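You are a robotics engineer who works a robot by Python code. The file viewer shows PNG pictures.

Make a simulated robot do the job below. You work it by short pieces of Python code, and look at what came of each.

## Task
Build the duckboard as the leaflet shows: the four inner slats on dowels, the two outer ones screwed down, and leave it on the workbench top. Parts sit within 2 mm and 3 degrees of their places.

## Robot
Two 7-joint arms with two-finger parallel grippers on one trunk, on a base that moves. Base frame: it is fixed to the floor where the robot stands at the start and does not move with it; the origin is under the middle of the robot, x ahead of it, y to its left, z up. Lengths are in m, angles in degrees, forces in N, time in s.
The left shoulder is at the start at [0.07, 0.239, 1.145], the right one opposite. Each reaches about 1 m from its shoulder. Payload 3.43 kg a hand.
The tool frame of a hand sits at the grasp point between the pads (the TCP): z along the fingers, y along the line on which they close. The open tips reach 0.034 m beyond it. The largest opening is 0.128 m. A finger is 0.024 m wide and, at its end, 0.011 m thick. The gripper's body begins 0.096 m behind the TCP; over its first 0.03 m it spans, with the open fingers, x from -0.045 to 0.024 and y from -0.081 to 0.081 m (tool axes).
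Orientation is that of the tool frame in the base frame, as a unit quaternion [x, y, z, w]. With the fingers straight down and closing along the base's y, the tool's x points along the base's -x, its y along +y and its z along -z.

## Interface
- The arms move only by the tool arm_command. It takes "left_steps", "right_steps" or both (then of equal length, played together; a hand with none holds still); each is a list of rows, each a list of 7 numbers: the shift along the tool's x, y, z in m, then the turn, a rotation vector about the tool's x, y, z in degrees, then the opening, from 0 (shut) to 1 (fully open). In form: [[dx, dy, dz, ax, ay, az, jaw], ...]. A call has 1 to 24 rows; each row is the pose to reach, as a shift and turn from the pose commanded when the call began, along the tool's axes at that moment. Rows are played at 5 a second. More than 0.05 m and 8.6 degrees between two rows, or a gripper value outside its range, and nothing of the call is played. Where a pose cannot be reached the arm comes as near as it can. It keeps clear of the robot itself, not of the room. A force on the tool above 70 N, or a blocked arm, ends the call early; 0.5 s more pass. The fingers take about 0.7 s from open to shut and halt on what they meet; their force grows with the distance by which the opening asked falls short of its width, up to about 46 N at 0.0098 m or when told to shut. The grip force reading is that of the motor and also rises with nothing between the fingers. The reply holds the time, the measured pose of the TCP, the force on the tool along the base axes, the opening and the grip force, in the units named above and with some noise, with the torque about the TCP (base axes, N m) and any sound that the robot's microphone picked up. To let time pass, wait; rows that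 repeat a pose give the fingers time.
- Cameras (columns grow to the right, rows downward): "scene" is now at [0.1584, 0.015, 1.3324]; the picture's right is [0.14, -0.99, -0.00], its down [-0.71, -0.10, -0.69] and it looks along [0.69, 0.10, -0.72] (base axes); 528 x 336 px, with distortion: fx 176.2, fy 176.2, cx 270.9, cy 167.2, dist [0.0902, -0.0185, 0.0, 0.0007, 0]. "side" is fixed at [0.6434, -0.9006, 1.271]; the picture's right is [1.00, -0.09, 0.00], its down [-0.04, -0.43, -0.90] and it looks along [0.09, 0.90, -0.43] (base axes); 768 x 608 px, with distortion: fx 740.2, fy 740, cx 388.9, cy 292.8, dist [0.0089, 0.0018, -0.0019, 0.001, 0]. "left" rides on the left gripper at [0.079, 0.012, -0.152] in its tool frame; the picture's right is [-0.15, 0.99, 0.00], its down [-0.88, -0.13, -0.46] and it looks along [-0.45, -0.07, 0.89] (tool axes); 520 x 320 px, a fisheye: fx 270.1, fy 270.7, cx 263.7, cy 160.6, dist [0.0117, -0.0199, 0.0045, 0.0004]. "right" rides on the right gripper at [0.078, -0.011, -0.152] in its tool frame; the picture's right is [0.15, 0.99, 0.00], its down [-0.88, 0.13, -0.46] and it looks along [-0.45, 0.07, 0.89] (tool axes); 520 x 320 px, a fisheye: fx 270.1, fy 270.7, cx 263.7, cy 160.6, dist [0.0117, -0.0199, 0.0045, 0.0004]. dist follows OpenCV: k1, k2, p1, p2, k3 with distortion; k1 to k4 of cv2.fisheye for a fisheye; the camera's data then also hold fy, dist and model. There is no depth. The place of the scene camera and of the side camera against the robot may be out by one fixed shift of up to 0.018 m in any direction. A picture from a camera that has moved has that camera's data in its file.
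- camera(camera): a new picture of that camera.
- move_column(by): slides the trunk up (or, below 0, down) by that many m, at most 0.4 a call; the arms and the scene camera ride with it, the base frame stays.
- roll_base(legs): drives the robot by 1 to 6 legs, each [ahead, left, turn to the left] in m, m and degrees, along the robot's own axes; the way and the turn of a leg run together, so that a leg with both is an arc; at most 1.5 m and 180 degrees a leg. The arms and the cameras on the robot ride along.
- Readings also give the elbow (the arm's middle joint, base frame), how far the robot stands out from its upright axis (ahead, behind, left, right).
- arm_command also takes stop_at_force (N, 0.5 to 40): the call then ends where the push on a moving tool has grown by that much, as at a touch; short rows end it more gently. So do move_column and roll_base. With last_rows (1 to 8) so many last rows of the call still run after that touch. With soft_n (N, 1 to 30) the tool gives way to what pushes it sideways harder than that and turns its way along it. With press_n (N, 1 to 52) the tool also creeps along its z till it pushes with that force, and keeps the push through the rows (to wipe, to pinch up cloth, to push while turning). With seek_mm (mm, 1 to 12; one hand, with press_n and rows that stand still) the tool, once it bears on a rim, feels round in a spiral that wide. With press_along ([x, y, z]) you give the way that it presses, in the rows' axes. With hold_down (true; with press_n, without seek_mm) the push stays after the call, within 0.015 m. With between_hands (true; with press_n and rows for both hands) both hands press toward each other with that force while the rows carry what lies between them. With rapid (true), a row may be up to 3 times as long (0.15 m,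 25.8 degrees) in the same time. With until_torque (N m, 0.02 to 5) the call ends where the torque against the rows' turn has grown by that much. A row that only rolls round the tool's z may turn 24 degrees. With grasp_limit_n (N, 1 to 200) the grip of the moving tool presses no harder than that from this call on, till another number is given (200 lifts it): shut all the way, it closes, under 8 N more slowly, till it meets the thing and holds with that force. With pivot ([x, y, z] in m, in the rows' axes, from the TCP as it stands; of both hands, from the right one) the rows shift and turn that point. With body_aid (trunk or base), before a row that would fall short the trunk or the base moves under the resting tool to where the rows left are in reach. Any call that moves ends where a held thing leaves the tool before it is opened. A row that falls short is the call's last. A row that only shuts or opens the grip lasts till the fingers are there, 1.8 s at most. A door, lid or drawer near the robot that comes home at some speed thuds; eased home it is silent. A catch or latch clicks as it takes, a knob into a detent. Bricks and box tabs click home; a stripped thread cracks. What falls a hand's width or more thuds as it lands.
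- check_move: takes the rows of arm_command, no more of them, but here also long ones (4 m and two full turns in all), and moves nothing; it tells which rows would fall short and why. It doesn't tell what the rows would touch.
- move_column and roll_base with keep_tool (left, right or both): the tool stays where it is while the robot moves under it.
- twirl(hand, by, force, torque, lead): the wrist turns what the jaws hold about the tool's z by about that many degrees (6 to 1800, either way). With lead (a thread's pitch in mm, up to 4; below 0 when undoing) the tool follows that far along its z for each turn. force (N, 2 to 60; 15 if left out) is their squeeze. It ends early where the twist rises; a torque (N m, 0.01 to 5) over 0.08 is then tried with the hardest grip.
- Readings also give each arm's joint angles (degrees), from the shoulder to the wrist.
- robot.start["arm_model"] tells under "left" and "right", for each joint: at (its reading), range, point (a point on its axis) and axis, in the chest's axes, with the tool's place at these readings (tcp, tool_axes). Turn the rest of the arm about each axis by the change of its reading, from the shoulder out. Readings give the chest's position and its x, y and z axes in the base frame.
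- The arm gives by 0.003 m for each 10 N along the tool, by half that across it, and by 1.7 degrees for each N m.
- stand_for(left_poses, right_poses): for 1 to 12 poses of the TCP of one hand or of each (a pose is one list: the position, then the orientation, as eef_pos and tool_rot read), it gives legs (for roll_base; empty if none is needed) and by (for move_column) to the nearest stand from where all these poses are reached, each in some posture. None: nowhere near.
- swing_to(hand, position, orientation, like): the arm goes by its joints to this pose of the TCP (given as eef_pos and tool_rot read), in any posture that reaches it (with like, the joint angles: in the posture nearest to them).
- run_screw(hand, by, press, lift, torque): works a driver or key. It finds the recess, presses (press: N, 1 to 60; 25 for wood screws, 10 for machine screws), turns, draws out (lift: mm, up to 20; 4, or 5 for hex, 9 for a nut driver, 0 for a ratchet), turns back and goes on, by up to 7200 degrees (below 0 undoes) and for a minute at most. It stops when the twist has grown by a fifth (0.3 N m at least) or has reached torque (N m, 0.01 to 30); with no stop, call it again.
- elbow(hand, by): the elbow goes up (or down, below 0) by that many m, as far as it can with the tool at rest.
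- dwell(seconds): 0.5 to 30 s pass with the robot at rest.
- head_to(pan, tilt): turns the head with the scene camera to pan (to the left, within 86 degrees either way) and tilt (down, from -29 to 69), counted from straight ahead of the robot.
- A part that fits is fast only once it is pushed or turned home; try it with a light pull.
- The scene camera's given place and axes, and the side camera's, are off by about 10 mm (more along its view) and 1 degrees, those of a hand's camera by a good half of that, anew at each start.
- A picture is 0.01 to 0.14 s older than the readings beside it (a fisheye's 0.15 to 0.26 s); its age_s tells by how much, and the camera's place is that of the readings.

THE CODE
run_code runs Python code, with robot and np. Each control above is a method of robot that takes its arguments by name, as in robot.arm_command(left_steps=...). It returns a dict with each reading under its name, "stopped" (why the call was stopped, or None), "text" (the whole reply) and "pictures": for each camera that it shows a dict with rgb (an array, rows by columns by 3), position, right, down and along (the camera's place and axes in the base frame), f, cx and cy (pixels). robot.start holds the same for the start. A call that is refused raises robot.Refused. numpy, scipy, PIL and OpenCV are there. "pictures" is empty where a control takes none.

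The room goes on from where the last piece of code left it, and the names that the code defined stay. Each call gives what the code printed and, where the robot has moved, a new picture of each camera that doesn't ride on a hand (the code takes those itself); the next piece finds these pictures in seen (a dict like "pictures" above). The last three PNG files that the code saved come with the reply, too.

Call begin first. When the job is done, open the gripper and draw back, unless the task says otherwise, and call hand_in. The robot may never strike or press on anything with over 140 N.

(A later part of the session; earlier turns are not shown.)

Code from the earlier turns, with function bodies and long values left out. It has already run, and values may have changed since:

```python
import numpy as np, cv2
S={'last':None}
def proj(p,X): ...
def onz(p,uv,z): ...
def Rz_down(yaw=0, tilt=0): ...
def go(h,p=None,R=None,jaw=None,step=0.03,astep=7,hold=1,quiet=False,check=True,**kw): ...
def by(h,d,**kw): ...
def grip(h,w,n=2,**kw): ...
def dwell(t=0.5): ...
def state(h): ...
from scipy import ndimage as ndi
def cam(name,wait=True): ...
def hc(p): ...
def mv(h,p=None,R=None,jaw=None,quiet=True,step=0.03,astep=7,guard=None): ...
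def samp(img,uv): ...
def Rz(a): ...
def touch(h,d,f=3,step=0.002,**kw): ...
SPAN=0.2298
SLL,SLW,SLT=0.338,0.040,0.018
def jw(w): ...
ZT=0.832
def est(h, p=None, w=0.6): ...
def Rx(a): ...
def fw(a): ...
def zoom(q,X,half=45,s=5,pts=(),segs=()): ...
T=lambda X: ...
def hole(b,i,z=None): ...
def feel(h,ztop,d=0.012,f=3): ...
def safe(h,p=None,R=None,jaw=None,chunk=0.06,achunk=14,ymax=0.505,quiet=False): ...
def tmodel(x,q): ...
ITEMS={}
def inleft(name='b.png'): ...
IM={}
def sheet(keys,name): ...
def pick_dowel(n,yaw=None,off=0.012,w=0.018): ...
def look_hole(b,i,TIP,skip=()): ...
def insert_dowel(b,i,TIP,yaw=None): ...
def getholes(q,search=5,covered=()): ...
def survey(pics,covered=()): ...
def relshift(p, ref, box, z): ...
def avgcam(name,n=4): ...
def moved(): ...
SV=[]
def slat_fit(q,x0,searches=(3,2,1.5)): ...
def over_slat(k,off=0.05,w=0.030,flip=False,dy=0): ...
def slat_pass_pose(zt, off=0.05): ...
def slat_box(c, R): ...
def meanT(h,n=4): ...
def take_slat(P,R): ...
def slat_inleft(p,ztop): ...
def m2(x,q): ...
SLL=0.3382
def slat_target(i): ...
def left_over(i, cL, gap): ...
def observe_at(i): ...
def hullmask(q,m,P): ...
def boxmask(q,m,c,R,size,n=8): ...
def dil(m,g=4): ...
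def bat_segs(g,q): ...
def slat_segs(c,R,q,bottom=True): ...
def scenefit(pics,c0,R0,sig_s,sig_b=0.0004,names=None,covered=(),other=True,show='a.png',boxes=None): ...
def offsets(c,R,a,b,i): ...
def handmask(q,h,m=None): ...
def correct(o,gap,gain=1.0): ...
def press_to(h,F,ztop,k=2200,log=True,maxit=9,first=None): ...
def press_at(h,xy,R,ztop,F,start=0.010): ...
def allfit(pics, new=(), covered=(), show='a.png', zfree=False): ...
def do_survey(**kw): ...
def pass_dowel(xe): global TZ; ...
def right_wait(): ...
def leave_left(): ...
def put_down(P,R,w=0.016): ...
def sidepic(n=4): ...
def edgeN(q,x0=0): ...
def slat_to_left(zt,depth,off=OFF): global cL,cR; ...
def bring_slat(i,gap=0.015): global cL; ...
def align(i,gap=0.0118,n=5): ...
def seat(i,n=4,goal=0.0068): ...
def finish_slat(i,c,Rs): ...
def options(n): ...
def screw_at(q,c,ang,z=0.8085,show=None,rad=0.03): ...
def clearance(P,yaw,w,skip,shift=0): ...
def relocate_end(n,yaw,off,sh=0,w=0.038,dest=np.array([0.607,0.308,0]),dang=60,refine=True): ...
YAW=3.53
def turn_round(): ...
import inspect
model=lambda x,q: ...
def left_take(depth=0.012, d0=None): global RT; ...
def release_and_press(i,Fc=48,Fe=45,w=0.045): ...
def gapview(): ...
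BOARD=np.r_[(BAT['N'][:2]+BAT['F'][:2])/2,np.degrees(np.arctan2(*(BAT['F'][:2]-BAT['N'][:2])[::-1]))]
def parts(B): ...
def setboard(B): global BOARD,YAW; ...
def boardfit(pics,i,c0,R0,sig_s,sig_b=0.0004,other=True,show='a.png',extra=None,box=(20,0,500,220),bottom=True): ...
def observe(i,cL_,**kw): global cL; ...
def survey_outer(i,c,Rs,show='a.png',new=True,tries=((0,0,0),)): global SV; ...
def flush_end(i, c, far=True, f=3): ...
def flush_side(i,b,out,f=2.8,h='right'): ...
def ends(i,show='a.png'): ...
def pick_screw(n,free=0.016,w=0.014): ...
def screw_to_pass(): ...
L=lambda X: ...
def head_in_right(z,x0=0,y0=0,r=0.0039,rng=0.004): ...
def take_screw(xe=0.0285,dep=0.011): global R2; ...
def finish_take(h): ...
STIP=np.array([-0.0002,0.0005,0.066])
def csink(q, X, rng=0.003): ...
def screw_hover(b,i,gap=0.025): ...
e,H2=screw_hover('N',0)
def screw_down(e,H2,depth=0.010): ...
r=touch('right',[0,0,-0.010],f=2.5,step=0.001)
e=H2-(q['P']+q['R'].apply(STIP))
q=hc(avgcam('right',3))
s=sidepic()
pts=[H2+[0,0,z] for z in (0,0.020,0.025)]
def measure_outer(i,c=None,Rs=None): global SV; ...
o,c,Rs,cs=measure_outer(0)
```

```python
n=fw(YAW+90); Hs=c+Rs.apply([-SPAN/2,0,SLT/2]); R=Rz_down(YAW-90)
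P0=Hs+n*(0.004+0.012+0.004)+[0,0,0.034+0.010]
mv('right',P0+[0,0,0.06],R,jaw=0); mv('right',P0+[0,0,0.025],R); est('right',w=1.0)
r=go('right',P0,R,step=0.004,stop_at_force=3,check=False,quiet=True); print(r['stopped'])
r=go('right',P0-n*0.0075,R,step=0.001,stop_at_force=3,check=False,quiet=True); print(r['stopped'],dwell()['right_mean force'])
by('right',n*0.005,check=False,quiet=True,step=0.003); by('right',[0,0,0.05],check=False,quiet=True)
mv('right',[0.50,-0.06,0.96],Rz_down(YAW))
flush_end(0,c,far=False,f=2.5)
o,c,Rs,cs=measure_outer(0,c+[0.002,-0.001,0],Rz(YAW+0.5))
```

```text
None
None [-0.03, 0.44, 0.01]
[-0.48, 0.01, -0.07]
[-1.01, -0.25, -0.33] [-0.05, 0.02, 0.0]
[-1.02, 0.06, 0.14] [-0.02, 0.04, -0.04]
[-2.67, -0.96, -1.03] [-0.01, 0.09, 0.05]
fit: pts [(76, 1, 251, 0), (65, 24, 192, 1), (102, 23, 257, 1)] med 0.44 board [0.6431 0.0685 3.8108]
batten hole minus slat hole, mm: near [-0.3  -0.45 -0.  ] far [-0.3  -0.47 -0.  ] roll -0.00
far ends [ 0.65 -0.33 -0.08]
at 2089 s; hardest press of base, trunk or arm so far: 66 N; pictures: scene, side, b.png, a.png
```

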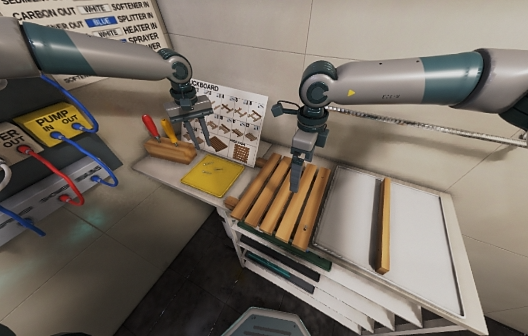

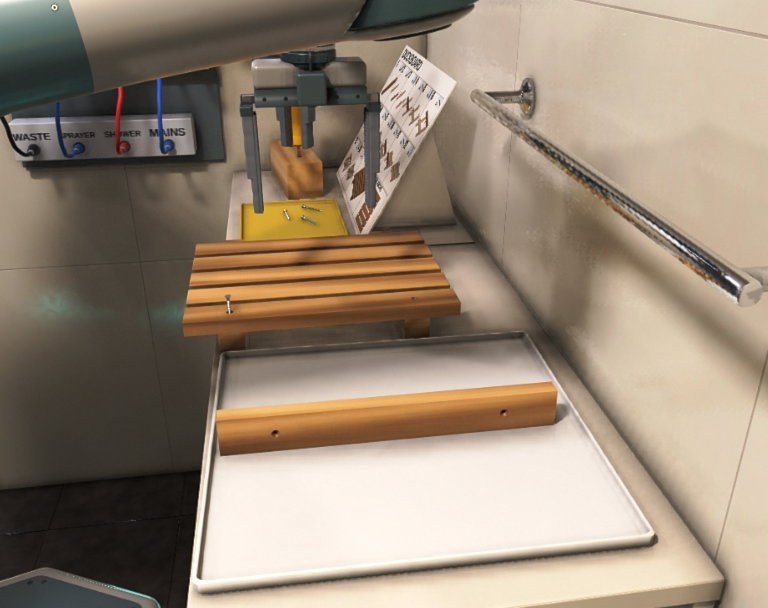

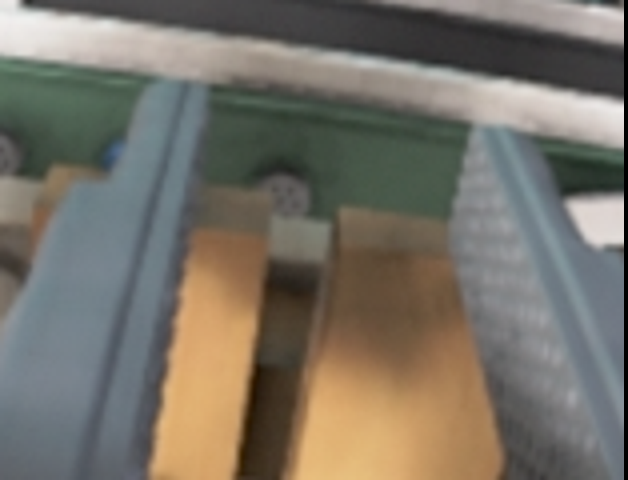

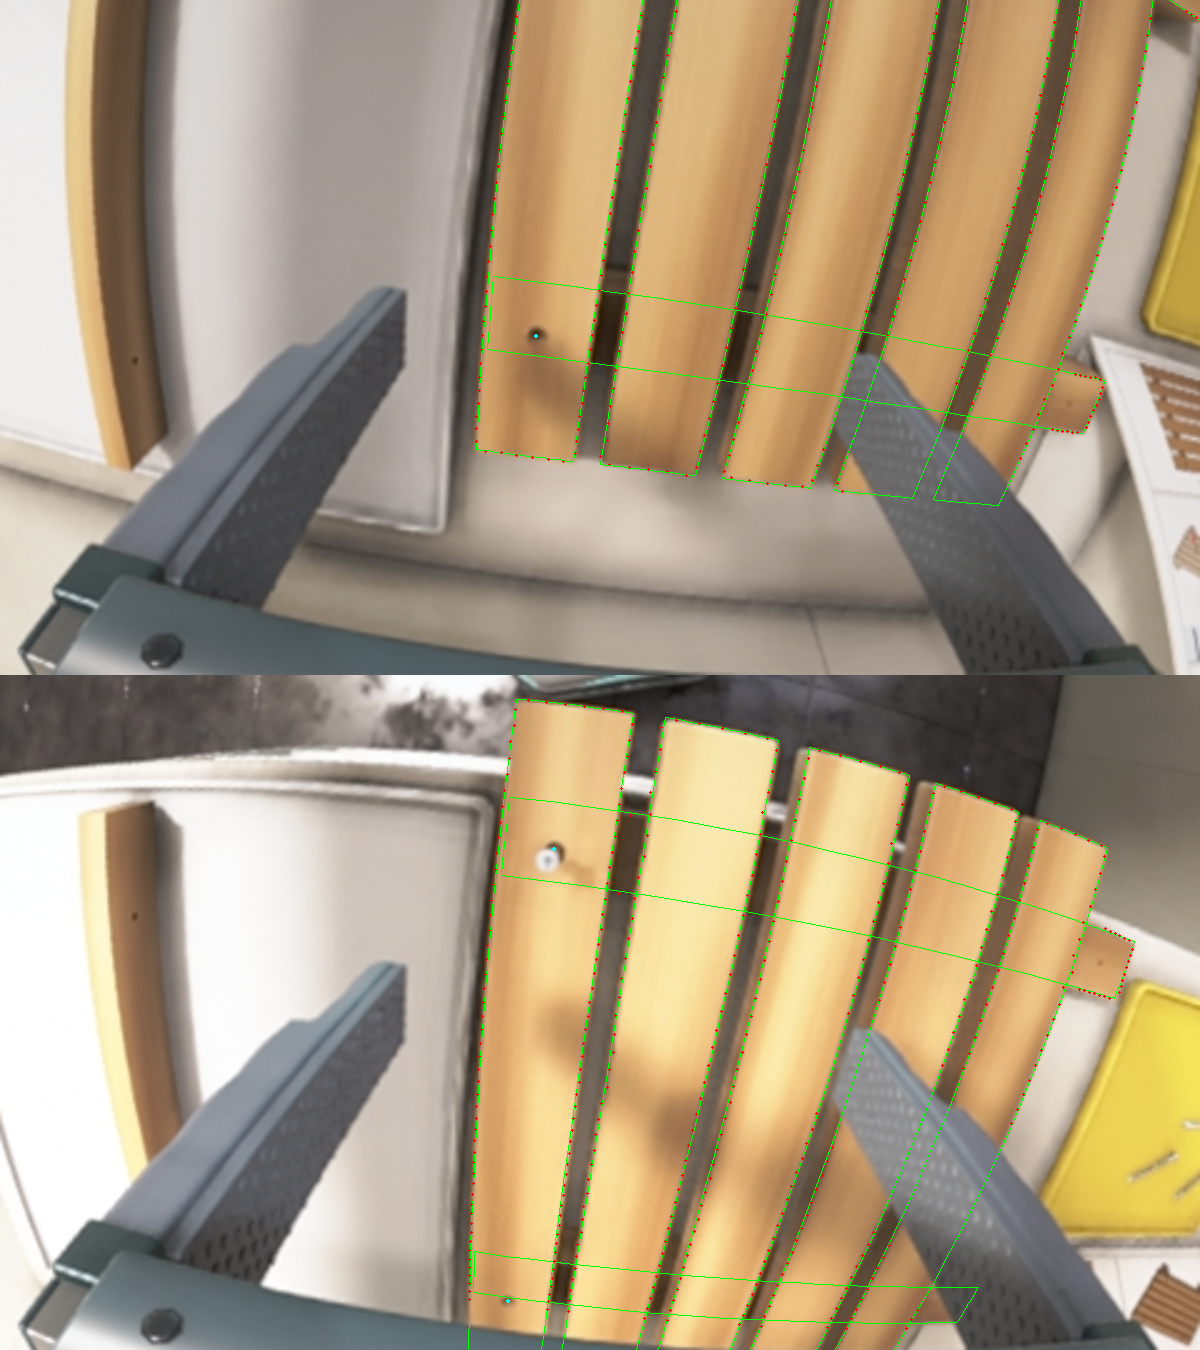

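```python
s=sidepic(); H=hole('N',0,ZT+SLT); IM['s']=zoom(s,H+[0,0,0.012],half=30,s=8,pts=[H+[0,0,z] for z in (0,0.020,0.025)]); sheet(['s'],'c.png')
mv('right',[0.64,-0.05,1.0],Rz_down(0),jaw=jw(0.022)); right_wait()
w=pick_screw('S4'); print(w); assert 0.0015<w<0.0045
del ITEMS['S4']
```

```text
elbow raised [0.3062, 0.4444, 1.3338]
elbow raised [0.3027, 0.4537, 1.3136]
elbow raised [0.3007, 0.4577, 1.302]
screw [0.5886 0.4056] [0.5965 0.3627] -79.55720648964096 0.04364985851686841
clear (54.4, 1.8)
  >> stopped in row 6 (left hand): force
floor at 0.839 True
left t=2116.2 pos [0.595  0.3796 0.8403] F [0.3, 0.0, -0.5] T [0.0, -0.03, 0.0] w 0.0025 g 28.1 stopped: None
left t=2117.7 pos [0.5946 0.3794 0.8894] F [-0.1, -0.2, -0.5] T [0.03, -0.03, 0.02] w 0.0025 g 27.9 stopped: None
0.0025
at 2118 s; hardest press of base, trunk or arm so far: 66 N; pictures: scene, side, c.png, a.png
```

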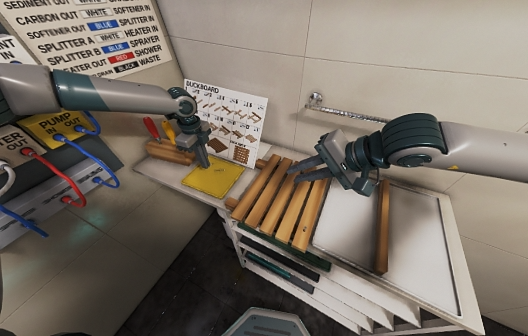

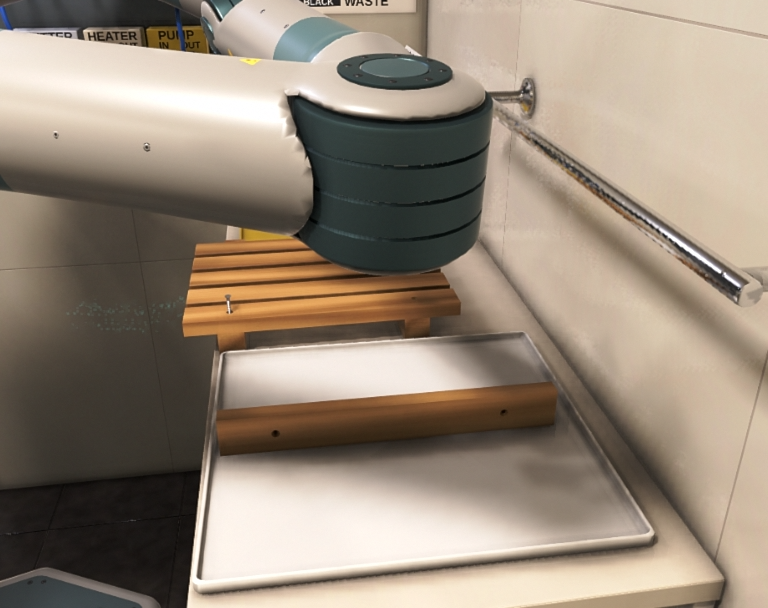

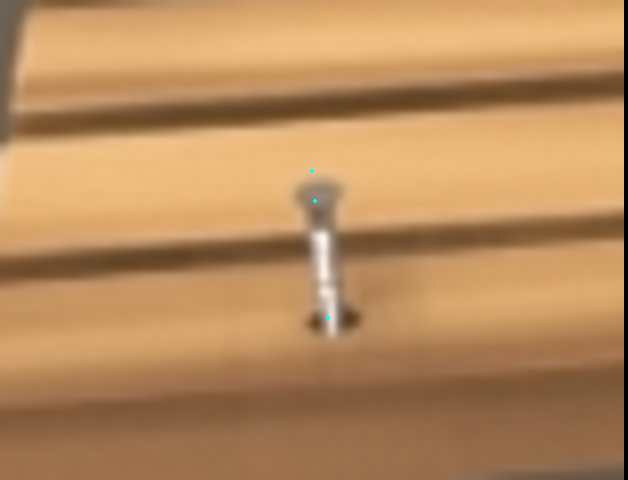

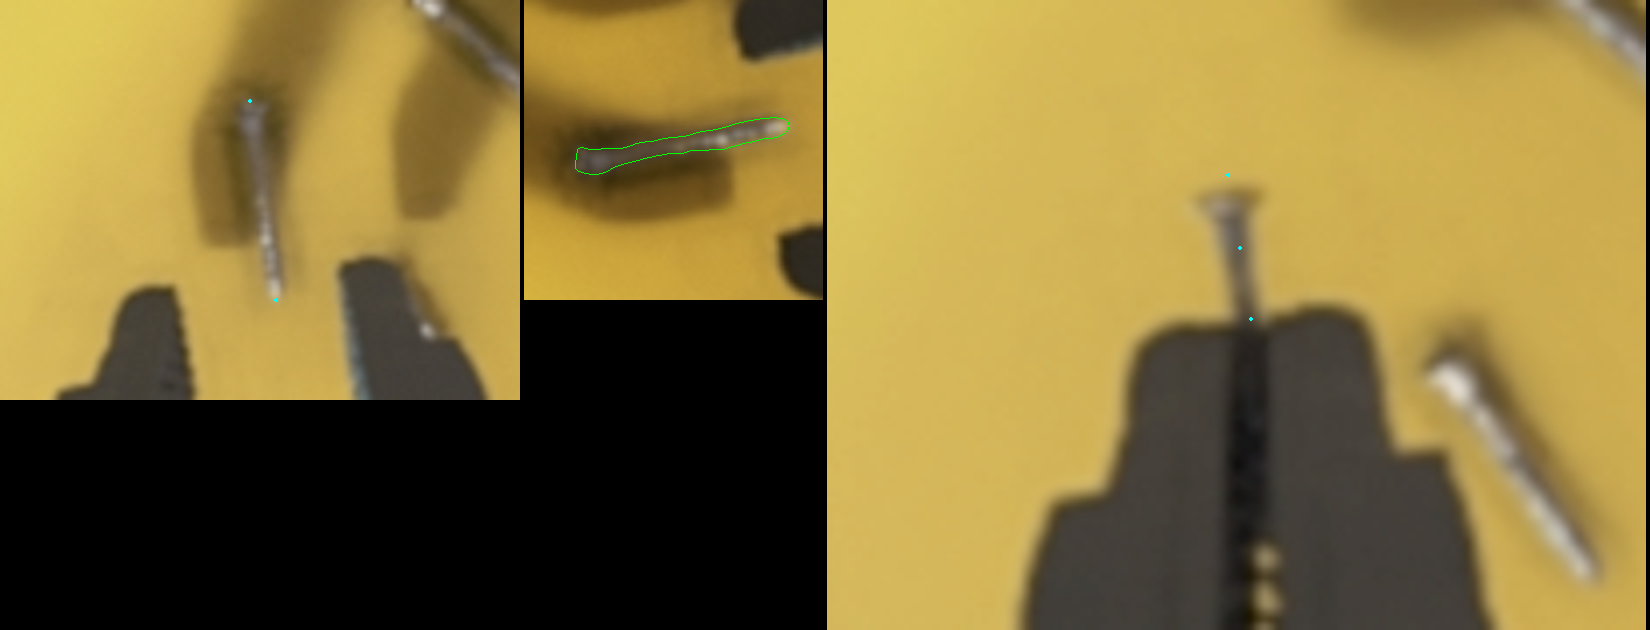

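```python
screw_to_pass(); h=take_screw(xe=0.0263,dep=0.0105)
assert abs(h[0])<0.003 and abs(h[1])<0.003
ql,qr=finish_take(h); sheet(['head','side','tip'],'b.png')
```

```text
elbow raised [0.2928, 0.4573, 1.3162]
expected [0.0003 0.0008 0.0229]
head [-0.0003  0.0008  0.0229] 58.75156231258345
right t=2143.2 pos [0.599  0.0552 0.9588] F [-0.4, 0.2, -0.6] T [0.0, -0.02, -0.01] w 0.0067 g 32.3 stopped: None
at 2146 s; hardest press of base, trunk or arm so far: 66 N; pictures: scene, side, b.png
```

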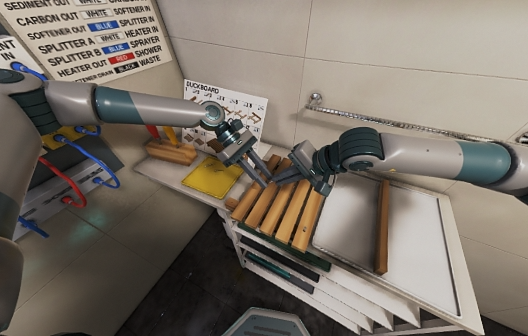

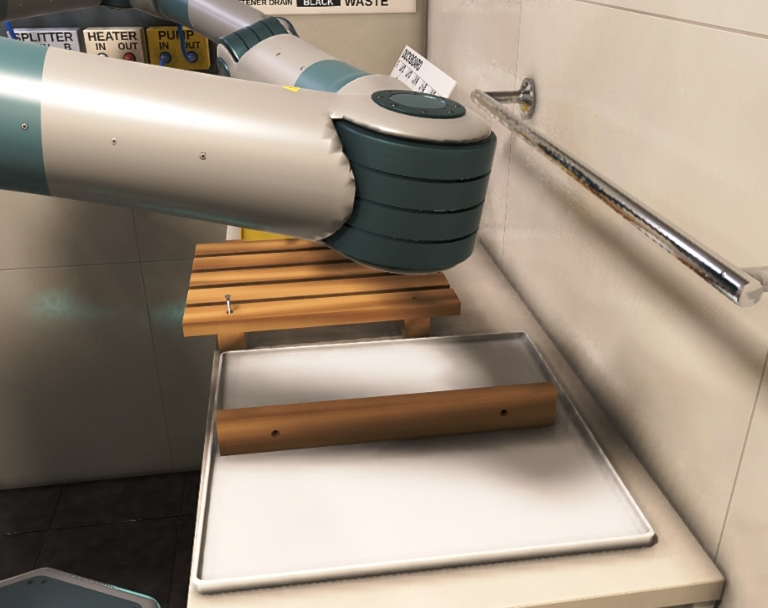

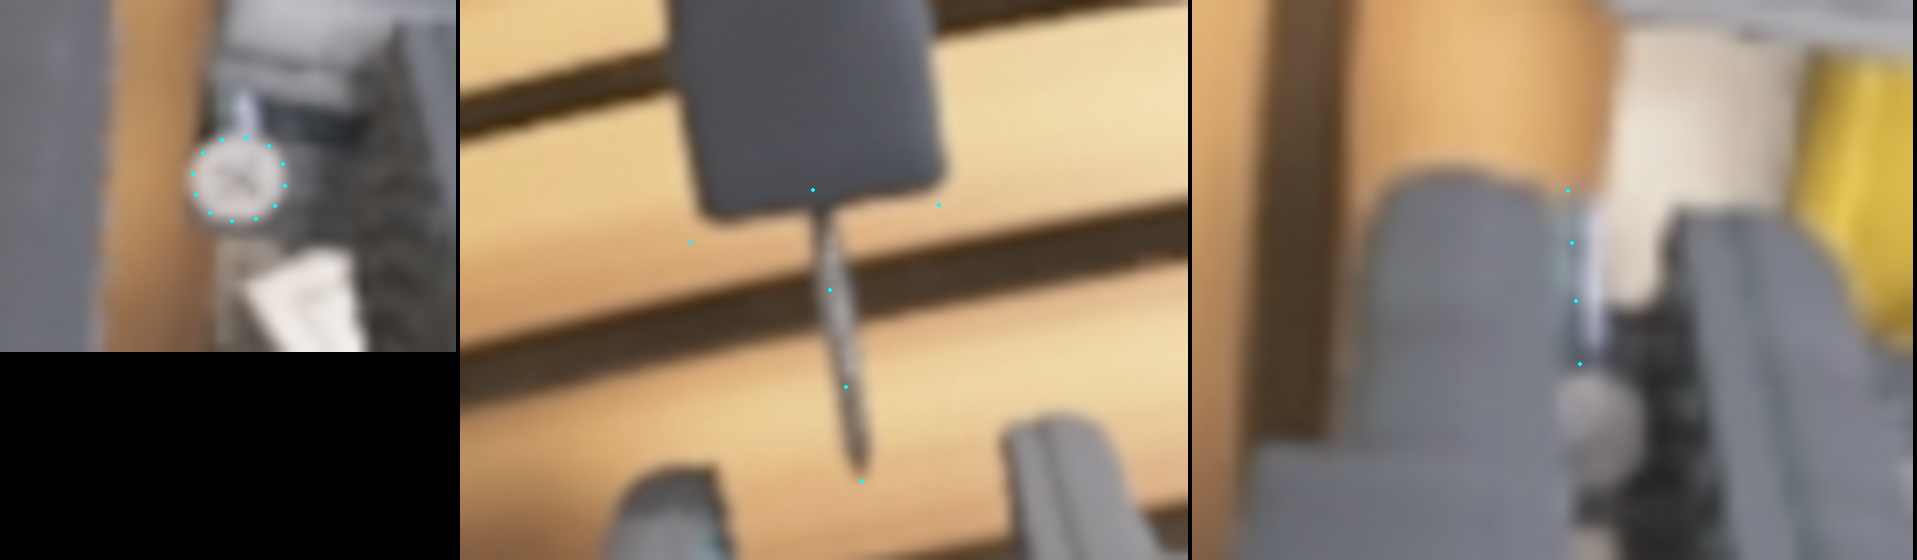

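```python
STIP=np.array([-0.0013,0.0012,0.066])
leave_left(); e,H2=screw_hover('F',0); IM['h']=IM['hover']
assert np.linalg.norm((H2-hole('F',0))[:2])<0.0025
e,r=screw_down(e,H2,depth=0.008); sheet(['h','a','b'],'a.png')
```

```text
elbow raised [0.3196, 0.4544, 1.2758]
seen-model [-0.1417 -0.6114  0.    ] hole-tip [  0.3555   2.237  -25.1749]
hole-tip [-1.0043 -1.9265 -4.0033]
hole-tip [-1.2568 -0.8749  8.5022] False [0.06, -0.18, -0.2] 0.0067
at 2166 s; hardest press of base, trunk or arm so far: 66 N; pictures: scene, side, a.png
```

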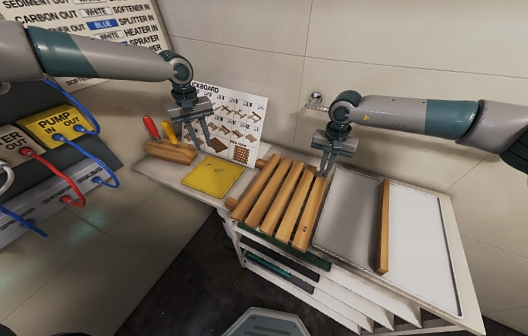

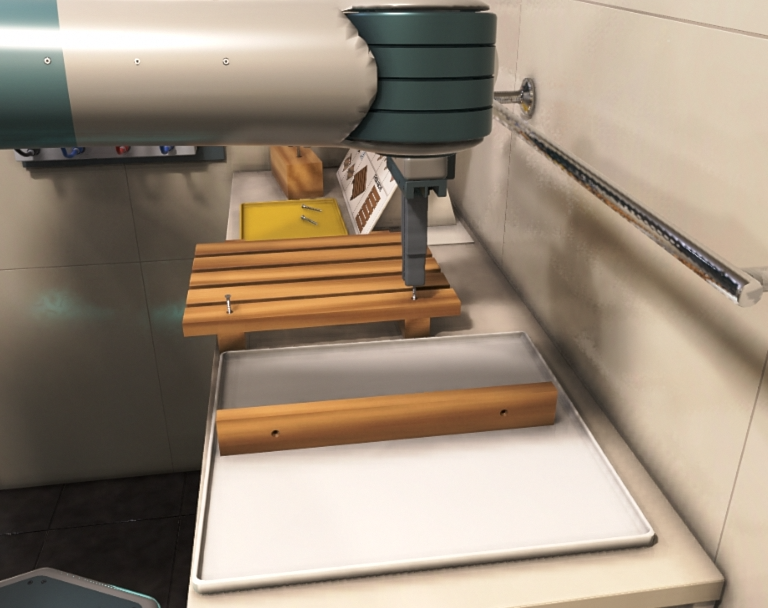

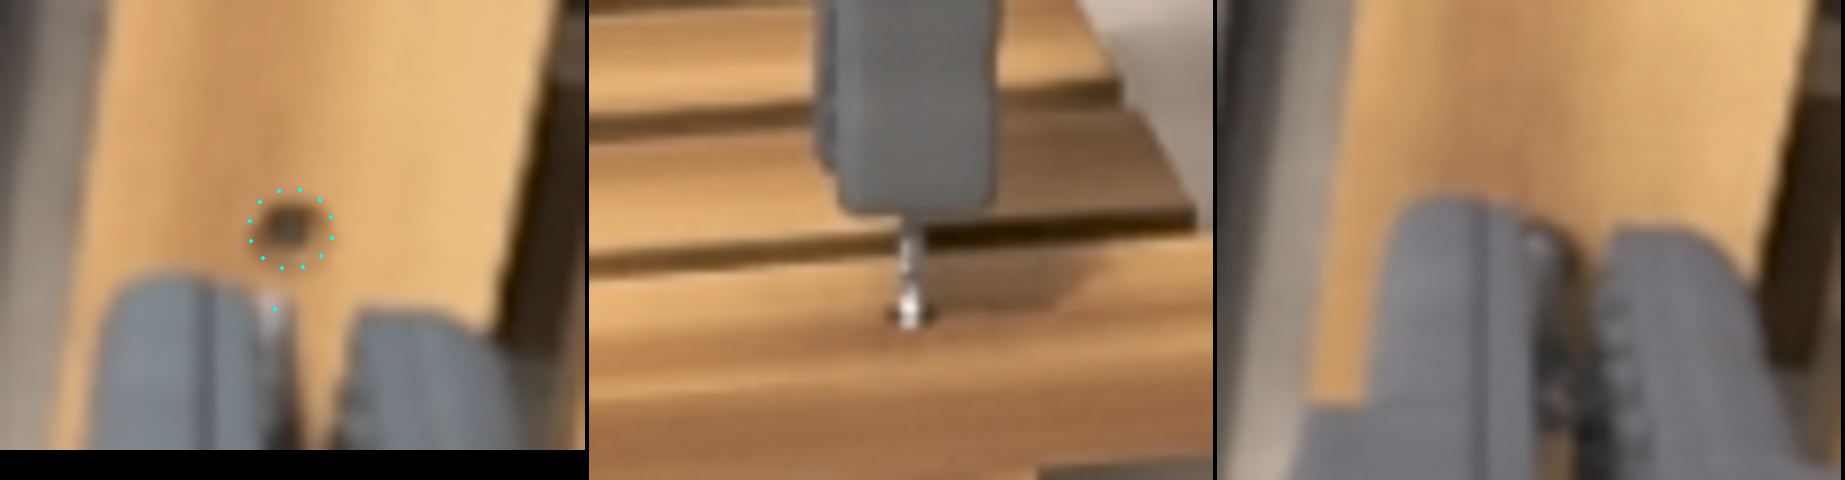

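```python
grip('right',0.014,n=3,quiet=True); dwell(0.5); by('right',[0,0,0.03],check=False,quiet=True,step=0.006)
def heads(i):
    s=sidepic()
    for k,b in zip('ab','NF'):
        H=hole(b,i,ZT+SLT); IM[k]=zoom(s,H+[0,0,0.012],half=30,s=8,pts=[H+[0,0,z] for z in (0,0.020,0.025)])
    sheet(['a','b'],'c.png')
by('right',[0,0,0.02],check=False,quiet=True); heads(0)
o,c,Rs,cs=measure_outer(0)
```

```text
fit: pts [(76, 0, 251, 0), (65, 25, 192, 1), (102, 20, 257, 1)] med 0.43 board [0.6433 0.0688 3.8136]
batten hole minus slat hole, mm: near [-0.26 -0.49 -0.  ] far [-0.26 -0.48 -0.  ] roll -0.00
far ends [ 0.59 -0.4  -0.04]
at 2179 s; hardest press of base, trunk or arm so far: 66 N; pictures: scene, side, c.png, a.png
```

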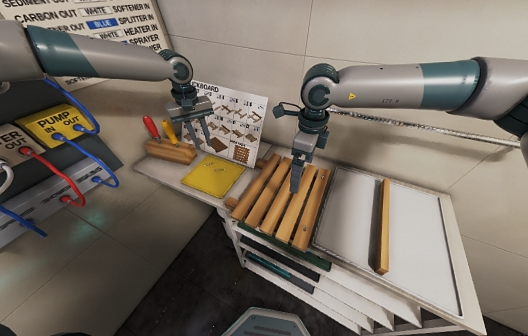

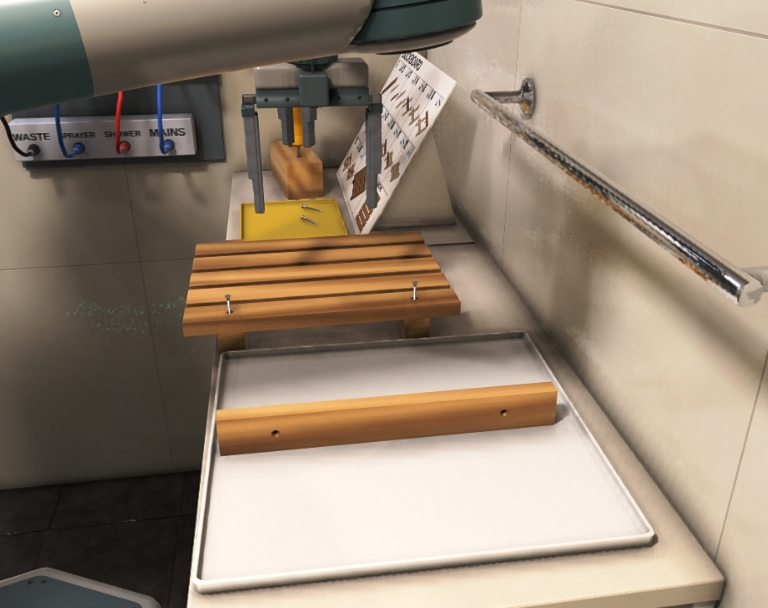

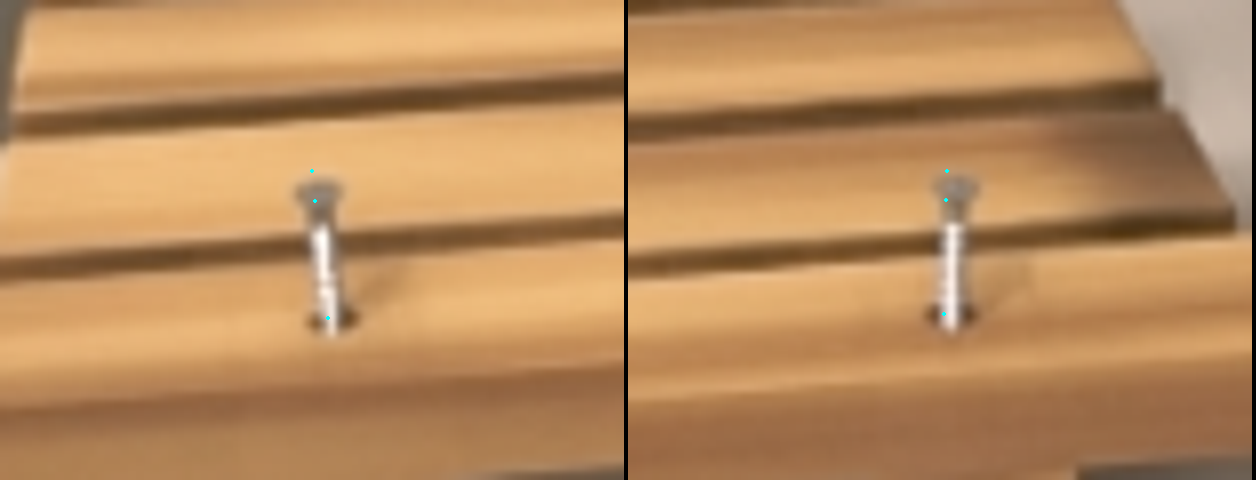

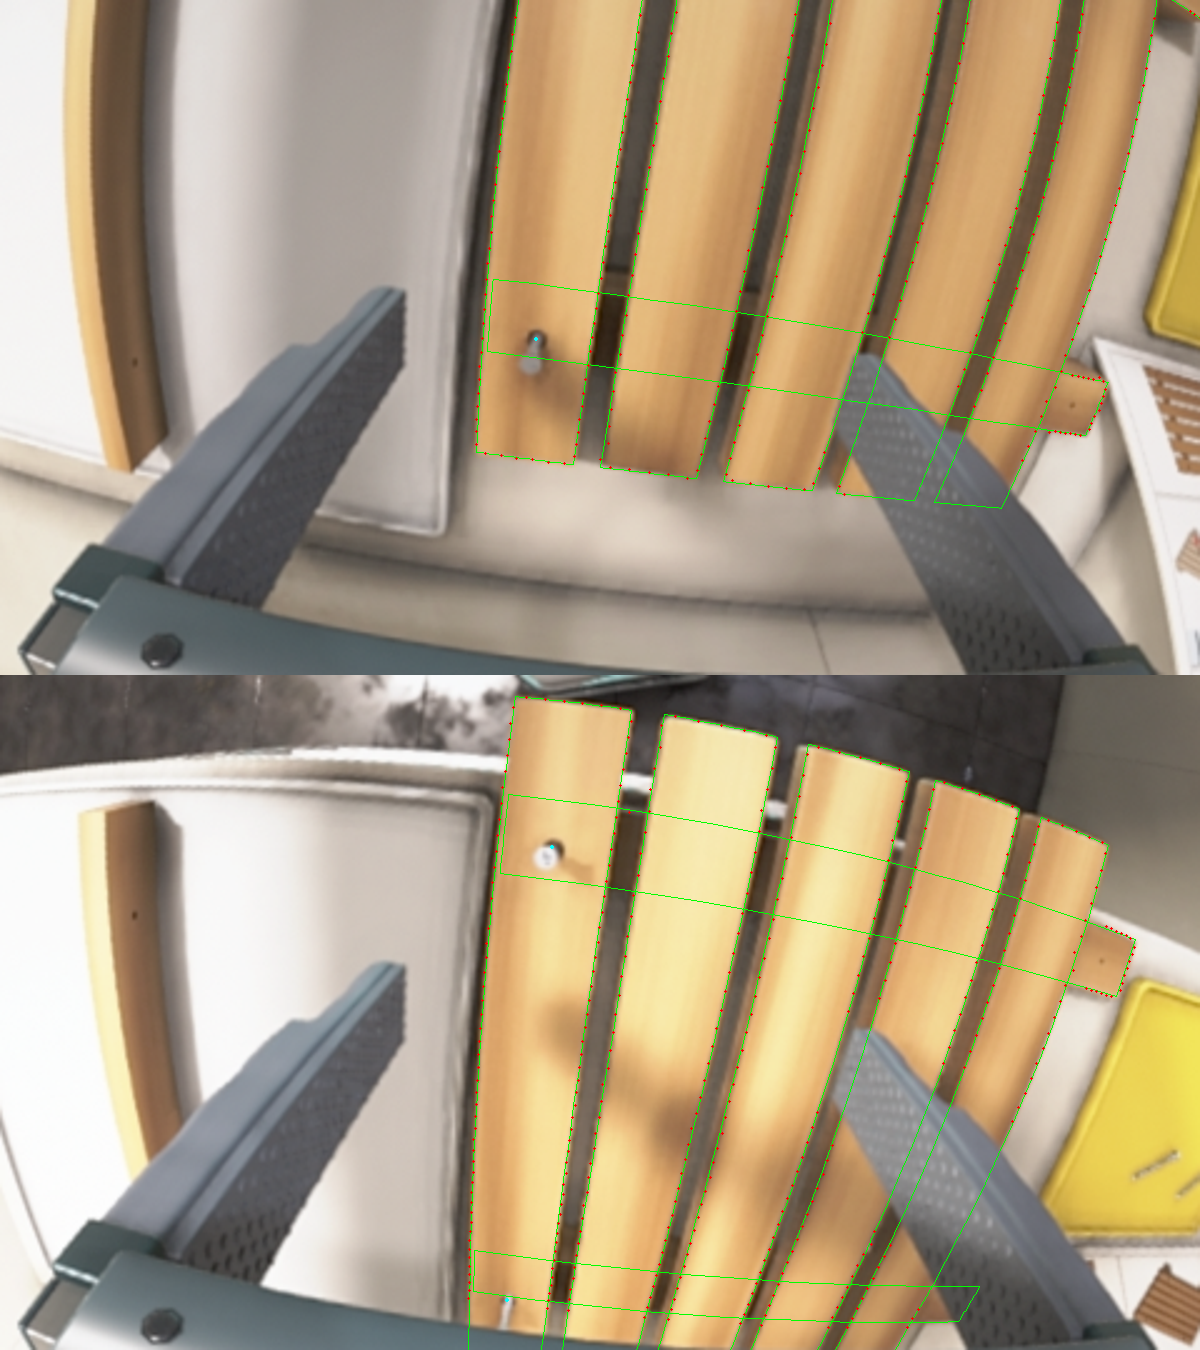

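```python
mv('right',[0.65,-0.2,1.0],Rz_down(-86.5),jaw=0)
mv('left',[0.61,0.42,1.0],Rz_down(90,0),jaw=jw(0.07)); state('left')
V1=hc(avgcam('left',3))
mv('left',[0.61,0.45,1.07],Rz_down(90,0)); V2=hc(avgcam('left',3)); state('left')
pts=[[0.6151,0.5585,0.9955],[0.6133,0.5542,0.874]]
IM['a']=zoom(V1,[0.614,0.556,0.93],half=80,s=4,pts=pts); IM['b']=zoom(V2,[0.614,0.556,0.93],half=80,s=4,pts=pts); sheet(['a','b'],'a.png')
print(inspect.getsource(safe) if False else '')
```

```text
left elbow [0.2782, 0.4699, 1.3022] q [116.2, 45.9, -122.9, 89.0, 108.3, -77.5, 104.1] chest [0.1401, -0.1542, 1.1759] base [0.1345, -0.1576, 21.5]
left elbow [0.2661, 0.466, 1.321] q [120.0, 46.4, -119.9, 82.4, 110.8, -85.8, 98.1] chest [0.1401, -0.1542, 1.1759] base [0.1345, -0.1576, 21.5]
at 2189 s; hardest press of base, trunk or arm so far: 66 N; pictures: scene, side, a.png
```

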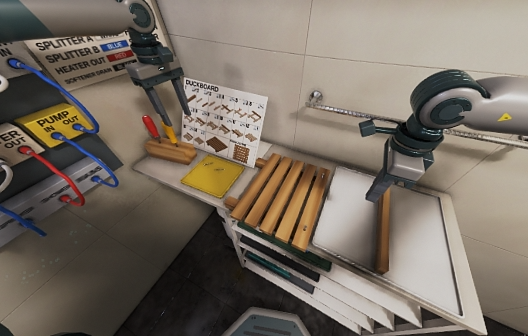

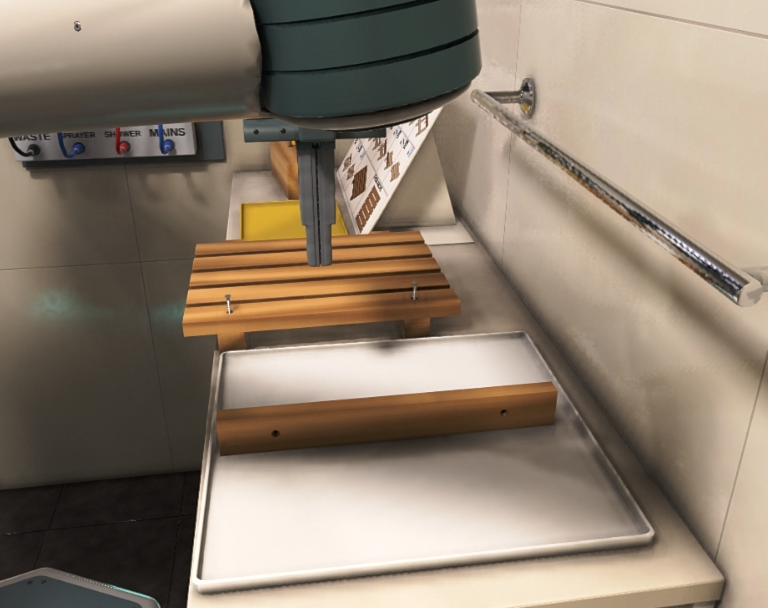

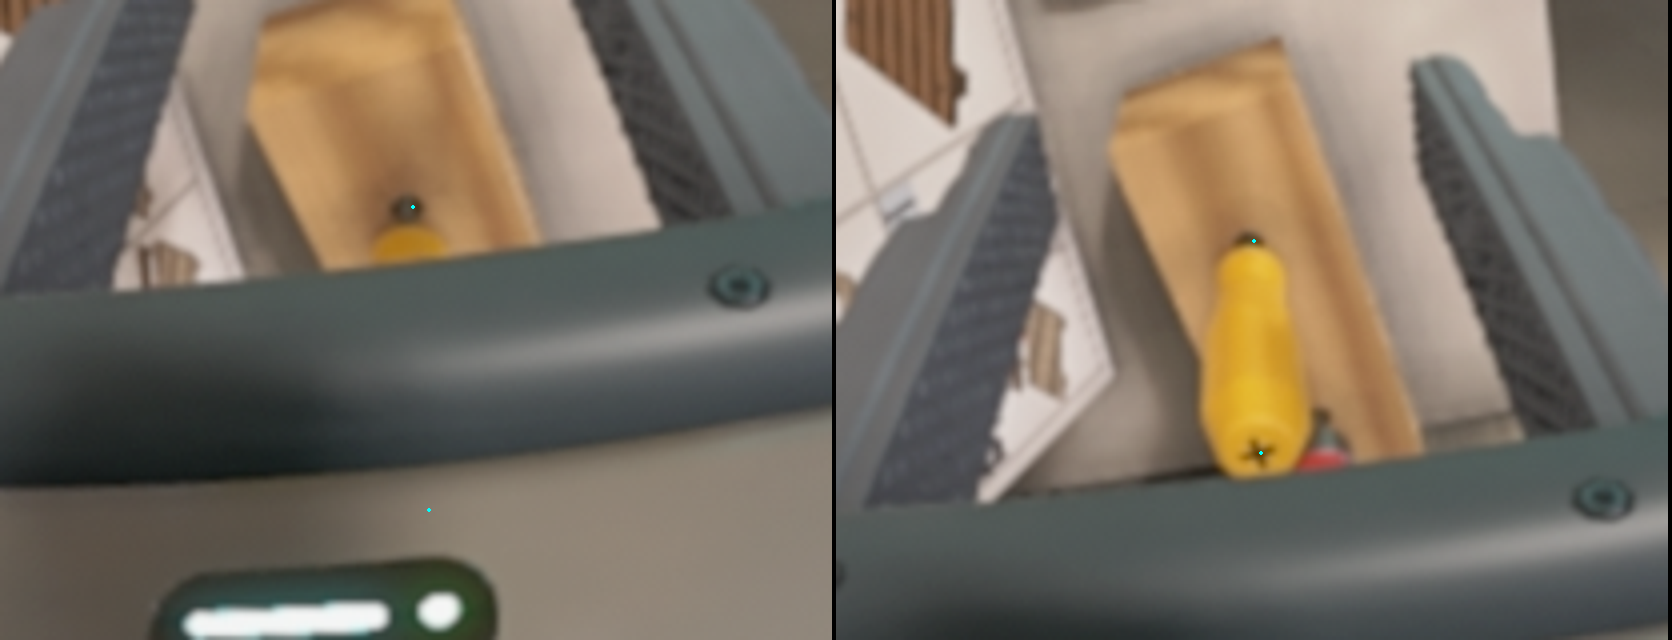

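```python
mv('left',[0.615,0.52,1.07],Rz_down(90,0)); mv('left',[0.615,0.53,1.06]); V3=hc(avgcam('left',3)); state('left')
mv('left',[0.60,0.5585,1.06],Rz_down(45,0)); mv('left',[0.585,0.5585,1.06],Rz_down(0,0)); V4=hc(avgcam('left',3)); state('left')
IM['a']=zoom(V3,[0.614,0.556,0.94],half=60,s=5,pts=pts); IM['b']=zoom(V4,[0.614,0.556,0.94],half=60,s=5,pts=pts); sheet(['a','b'],'a.png')
print([proj(V,[0.614,0.556,0.94]) for V in (V2,V3,V4)])
```

```text
left elbow [0.281, 0.4699, 1.3018] q [115.9, 45.9, -119.6, 67.7, 110.1, -87.4, 85.0] chest [0.1399, -0.1544, 1.1782] base [0.1345, -0.1576, 21.5]
elbow raised [0.2772, 0.4529, 1.3454]
elbow raised [0.2726, 0.4527, 1.3534]
elbow raised [0.2678, 0.449, 1.3553]
left elbow [0.2575, 0.4609, 1.3378] q [124.8, 45.6, -137.8, 68.6, 120.1, -80.3, -11.3] chest [0.1398, -0.1546, 1.1772] base [0.1345, -0.1576, 21.5]
[array([[272.0093, 180.5117]]), array([[269.8126, 124.2352]]), array([[266.5528, 126.8755]])]
at 2205 s; hardest press of base, trunk or arm so far: 66 N; pictures: scene, side, a.png
```

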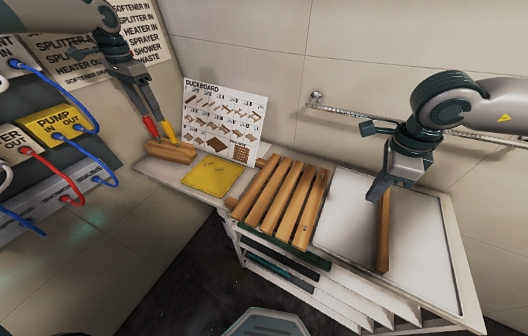

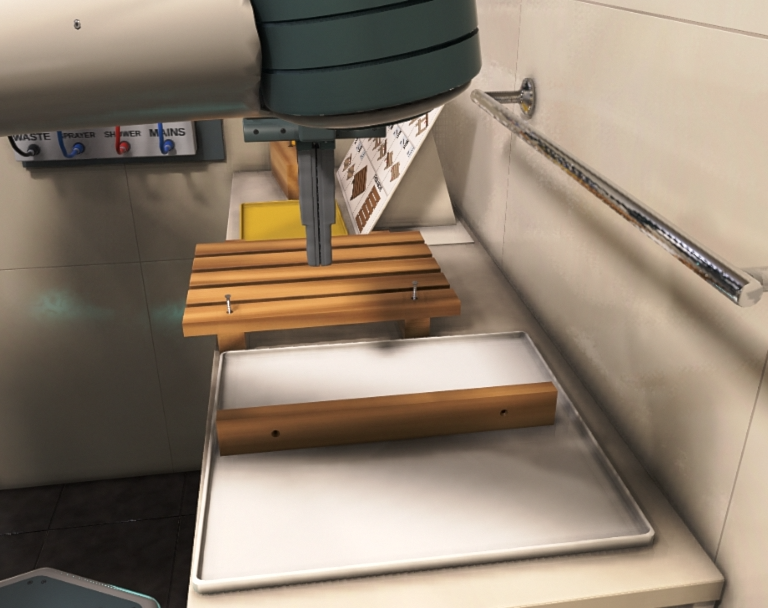

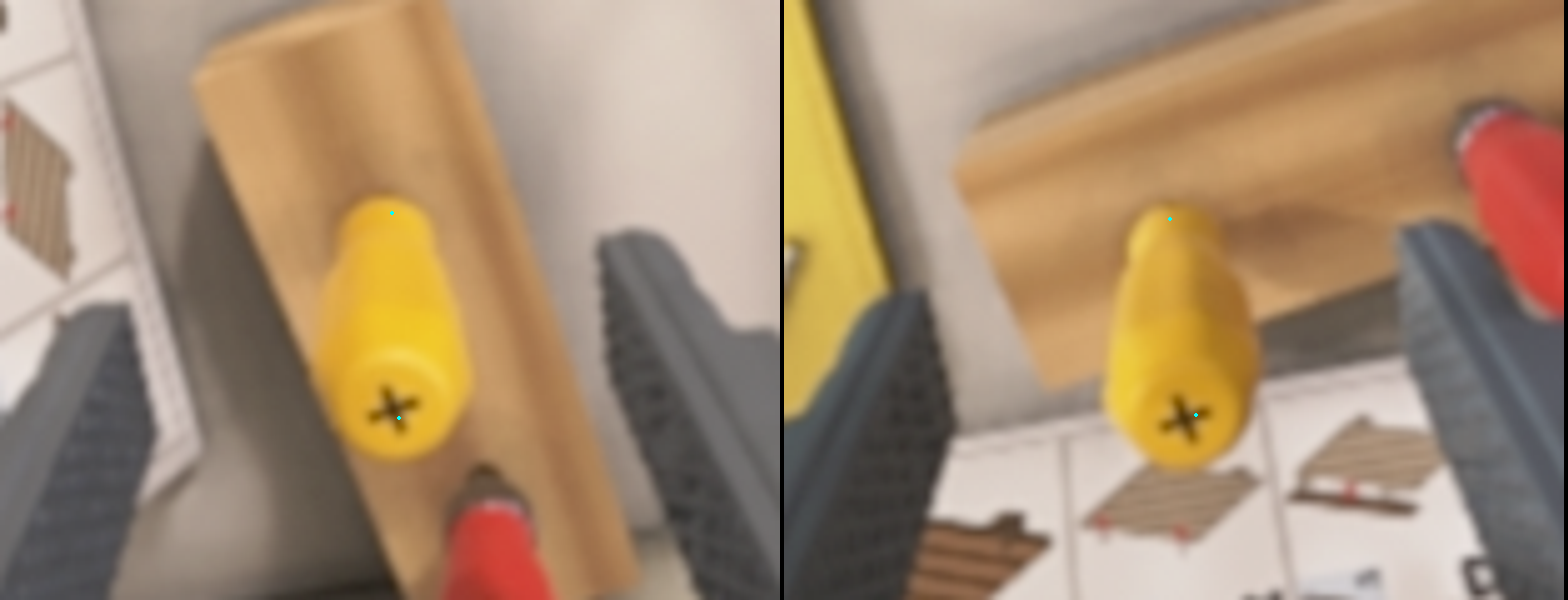

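```python
from scipy.optimize import least_squares
T0=np.array(pts[0]); B0_=np.array(pts[1])
obs=[(V3,proj(V3,T0)[0]+[-1.2,-1.8]),(V4,proj(V4,T0)[0]+[-2.4,0.6]),(V2,proj(V2,T0)[0]+[-1,-0.25])]
sol=least_squares(lambda X: np.concatenate([proj(V,X)[0]-uv for V,uv in obs]),T0); DT=sol.x; print('top',DT,sol.fun.round(2))
obs=[(V3,proj(V3,B0_)[0]+np.array([385-392,240-213])/5),(V4,proj(V4,B0_)[0]+np.array([1176-1170,250-219])/5),(V2,proj(V2,B0_)[0]+np.array([1251-1254,272-241])/4)]
sol=least_squares(lambda X: np.concatenate([proj(V,X)[0]-uv for V,uv in obs]),B0_); DN=sol.x; print('neck',DN,sol.fun.round(2))
obs=[(V1,proj(V1,B0_)[0]+np.array([408-413,209-207])/4)]
print(onz(V1,obs[0][1],0.874))
s=sidepic(); sc=cam('scene')
IM['a']=zoom(sc,[0.614,0.556,0.93],half=25,s=12,pts=[DT,DN]); sheet(['a'],'b.png')
u=(DT-DN)/np.linalg.norm(DT-DN); print(u)
```

```text
top [0.6157 0.5564 0.9963] [ 0.31  0.22  0.28  0.6   0.27 -0.71]
neck [0.6154 0.5553 0.8952] [ 0.22  0.24 -0.08  0.03 -0.22 -0.19]
[[0.615  0.5548 0.874 ]]
[0.0027 0.0115 0.9999]
at 2206 s; hardest press of base, trunk or arm so far: 66 N; pictures: scene, side, b.png
```

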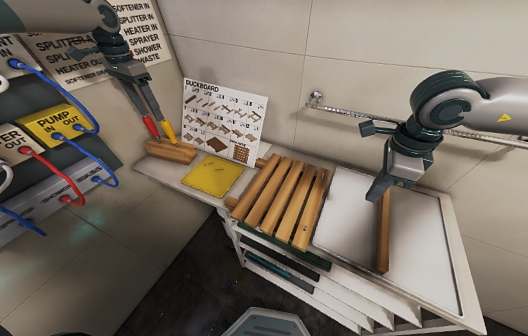

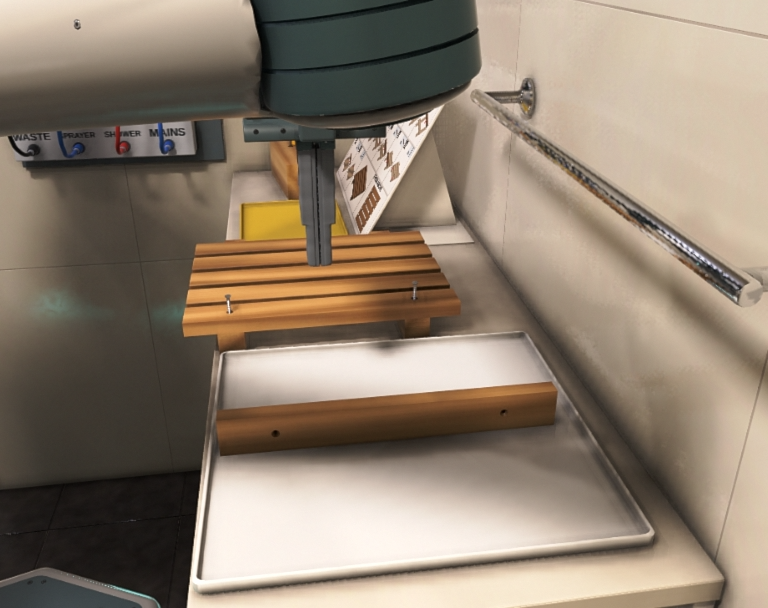

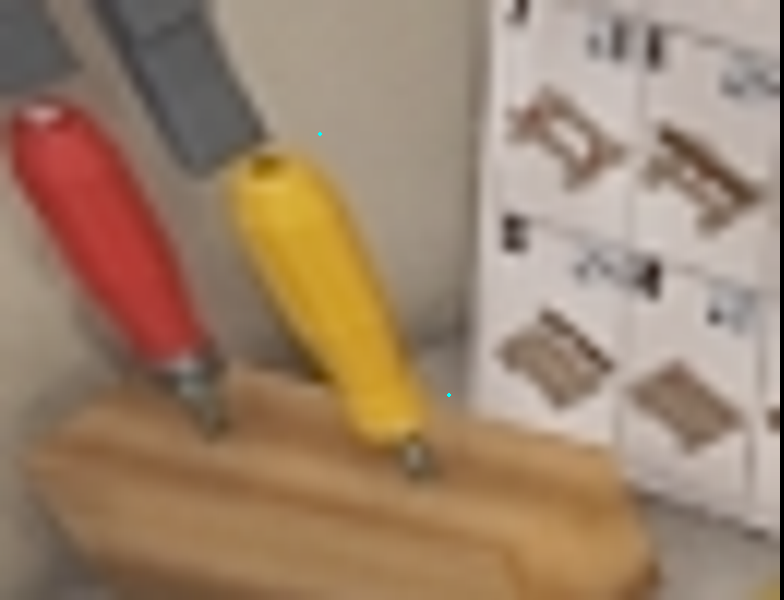

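```python
print([ (j['range']) for j in robot.start['arm_model']['left']['joints']] if 'joints' in robot.start['arm_model']['left'] else robot.start['arm_model']['left'])
RD=Rz_down(60); PD=np.array([0.6156,0.556,0.966])
mv('left',PD+[0,0,0.085],RD,jaw=jw(0.056)); q=est('left',w=1.0)
r=go('left',PD+[0,0,0.03],RD,step=0.006,stop_at_force=3,check=False,quiet=True); assert not r['stopped']
q=est('left',w=1.0)
r=go('left',PD,RD,step=0.006,stop_at_force=3,check=False); assert not r['stopped']
state('left')
p=avgcam('left',3); q=hc(p); print('top in tool',q['R'].inv().apply(DT-q['P']),'neck',q['R'].inv().apply(DN-q['P']))
IM['a']=zoom(q,[0.6155,0.556,0.95],half=90,s=4,pts=[DT,DN,q['P']+q['R'].apply([0,0.0005,-(DT[2]-q['P'][2])])]); sheet(['a'],'a.png')
```

```text
{'at': [94.53, 40.74, -77.54, 96.8, 95.24, -104.75, 57.16], 'range': [[-66.0, 170.0], [-23.0, 147.0], [-147.0, 147.0], [2.0, 144.0], [-164.0, 164.0], [-115.0, 115.0], [-172.0, 172.0]], 'point': [[0.0652, 0.163, 0.0007], [0.0652, 0.2391, 0.0007], [0.1622, 0.323, 0.0088], [0.4088, 0.4946, 0.0365], [0.492, 0.4254, 0.0674], [0.6118, 0.2395, 0.1266], [0.6122, 0.2395, 0.0716]], 'axis': [[0.0, -1.0, -0.0003], [-0.0832, -0.0003, 0.9965], [-0.755, -0.6526, -0.0632], [0.2215, -0.1631, -0.9614], [-0.5234, 0.812, -0.2584], [-0.8396, -0.5432, -0.0062], [-0.0074, 0.0, 1.0]], 'slides': [False, False, False, False, False, False, False], 'tcp': [0.6135, 0.2395, -0.1094], 'tool_axes': [[-1.0, -0.0011, -0.0074], [-0.0011, 1.0, 0.0], [0.0074, 0.0, -1.0]]}
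elbow raised [0.2763, 0.4465, 1.3496]
left t=2218.8 pos [0.6143 0.5562 0.9661] F [0.4, 0.1, -0.3] T [0.0, -0.04, -0.02] w 0.0559 g 0.0 stopped: None
left elbow [0.2853, 0.4768, 1.2583] q [108.3, 46.8, -121.5, 65.7, 108.5, -79.1, 52.6] chest [0.1383, -0.1539, 1.1748] base [0.1345, -0.1576, 21.5]
top in tool [-0.0006 -0.0001 -0.0307] neck [ 0.0011 -0.0008  0.0703]
at 2219 s; hardest press of base, trunk or arm so far: 66 N; pictures: scene, side, a.png
```

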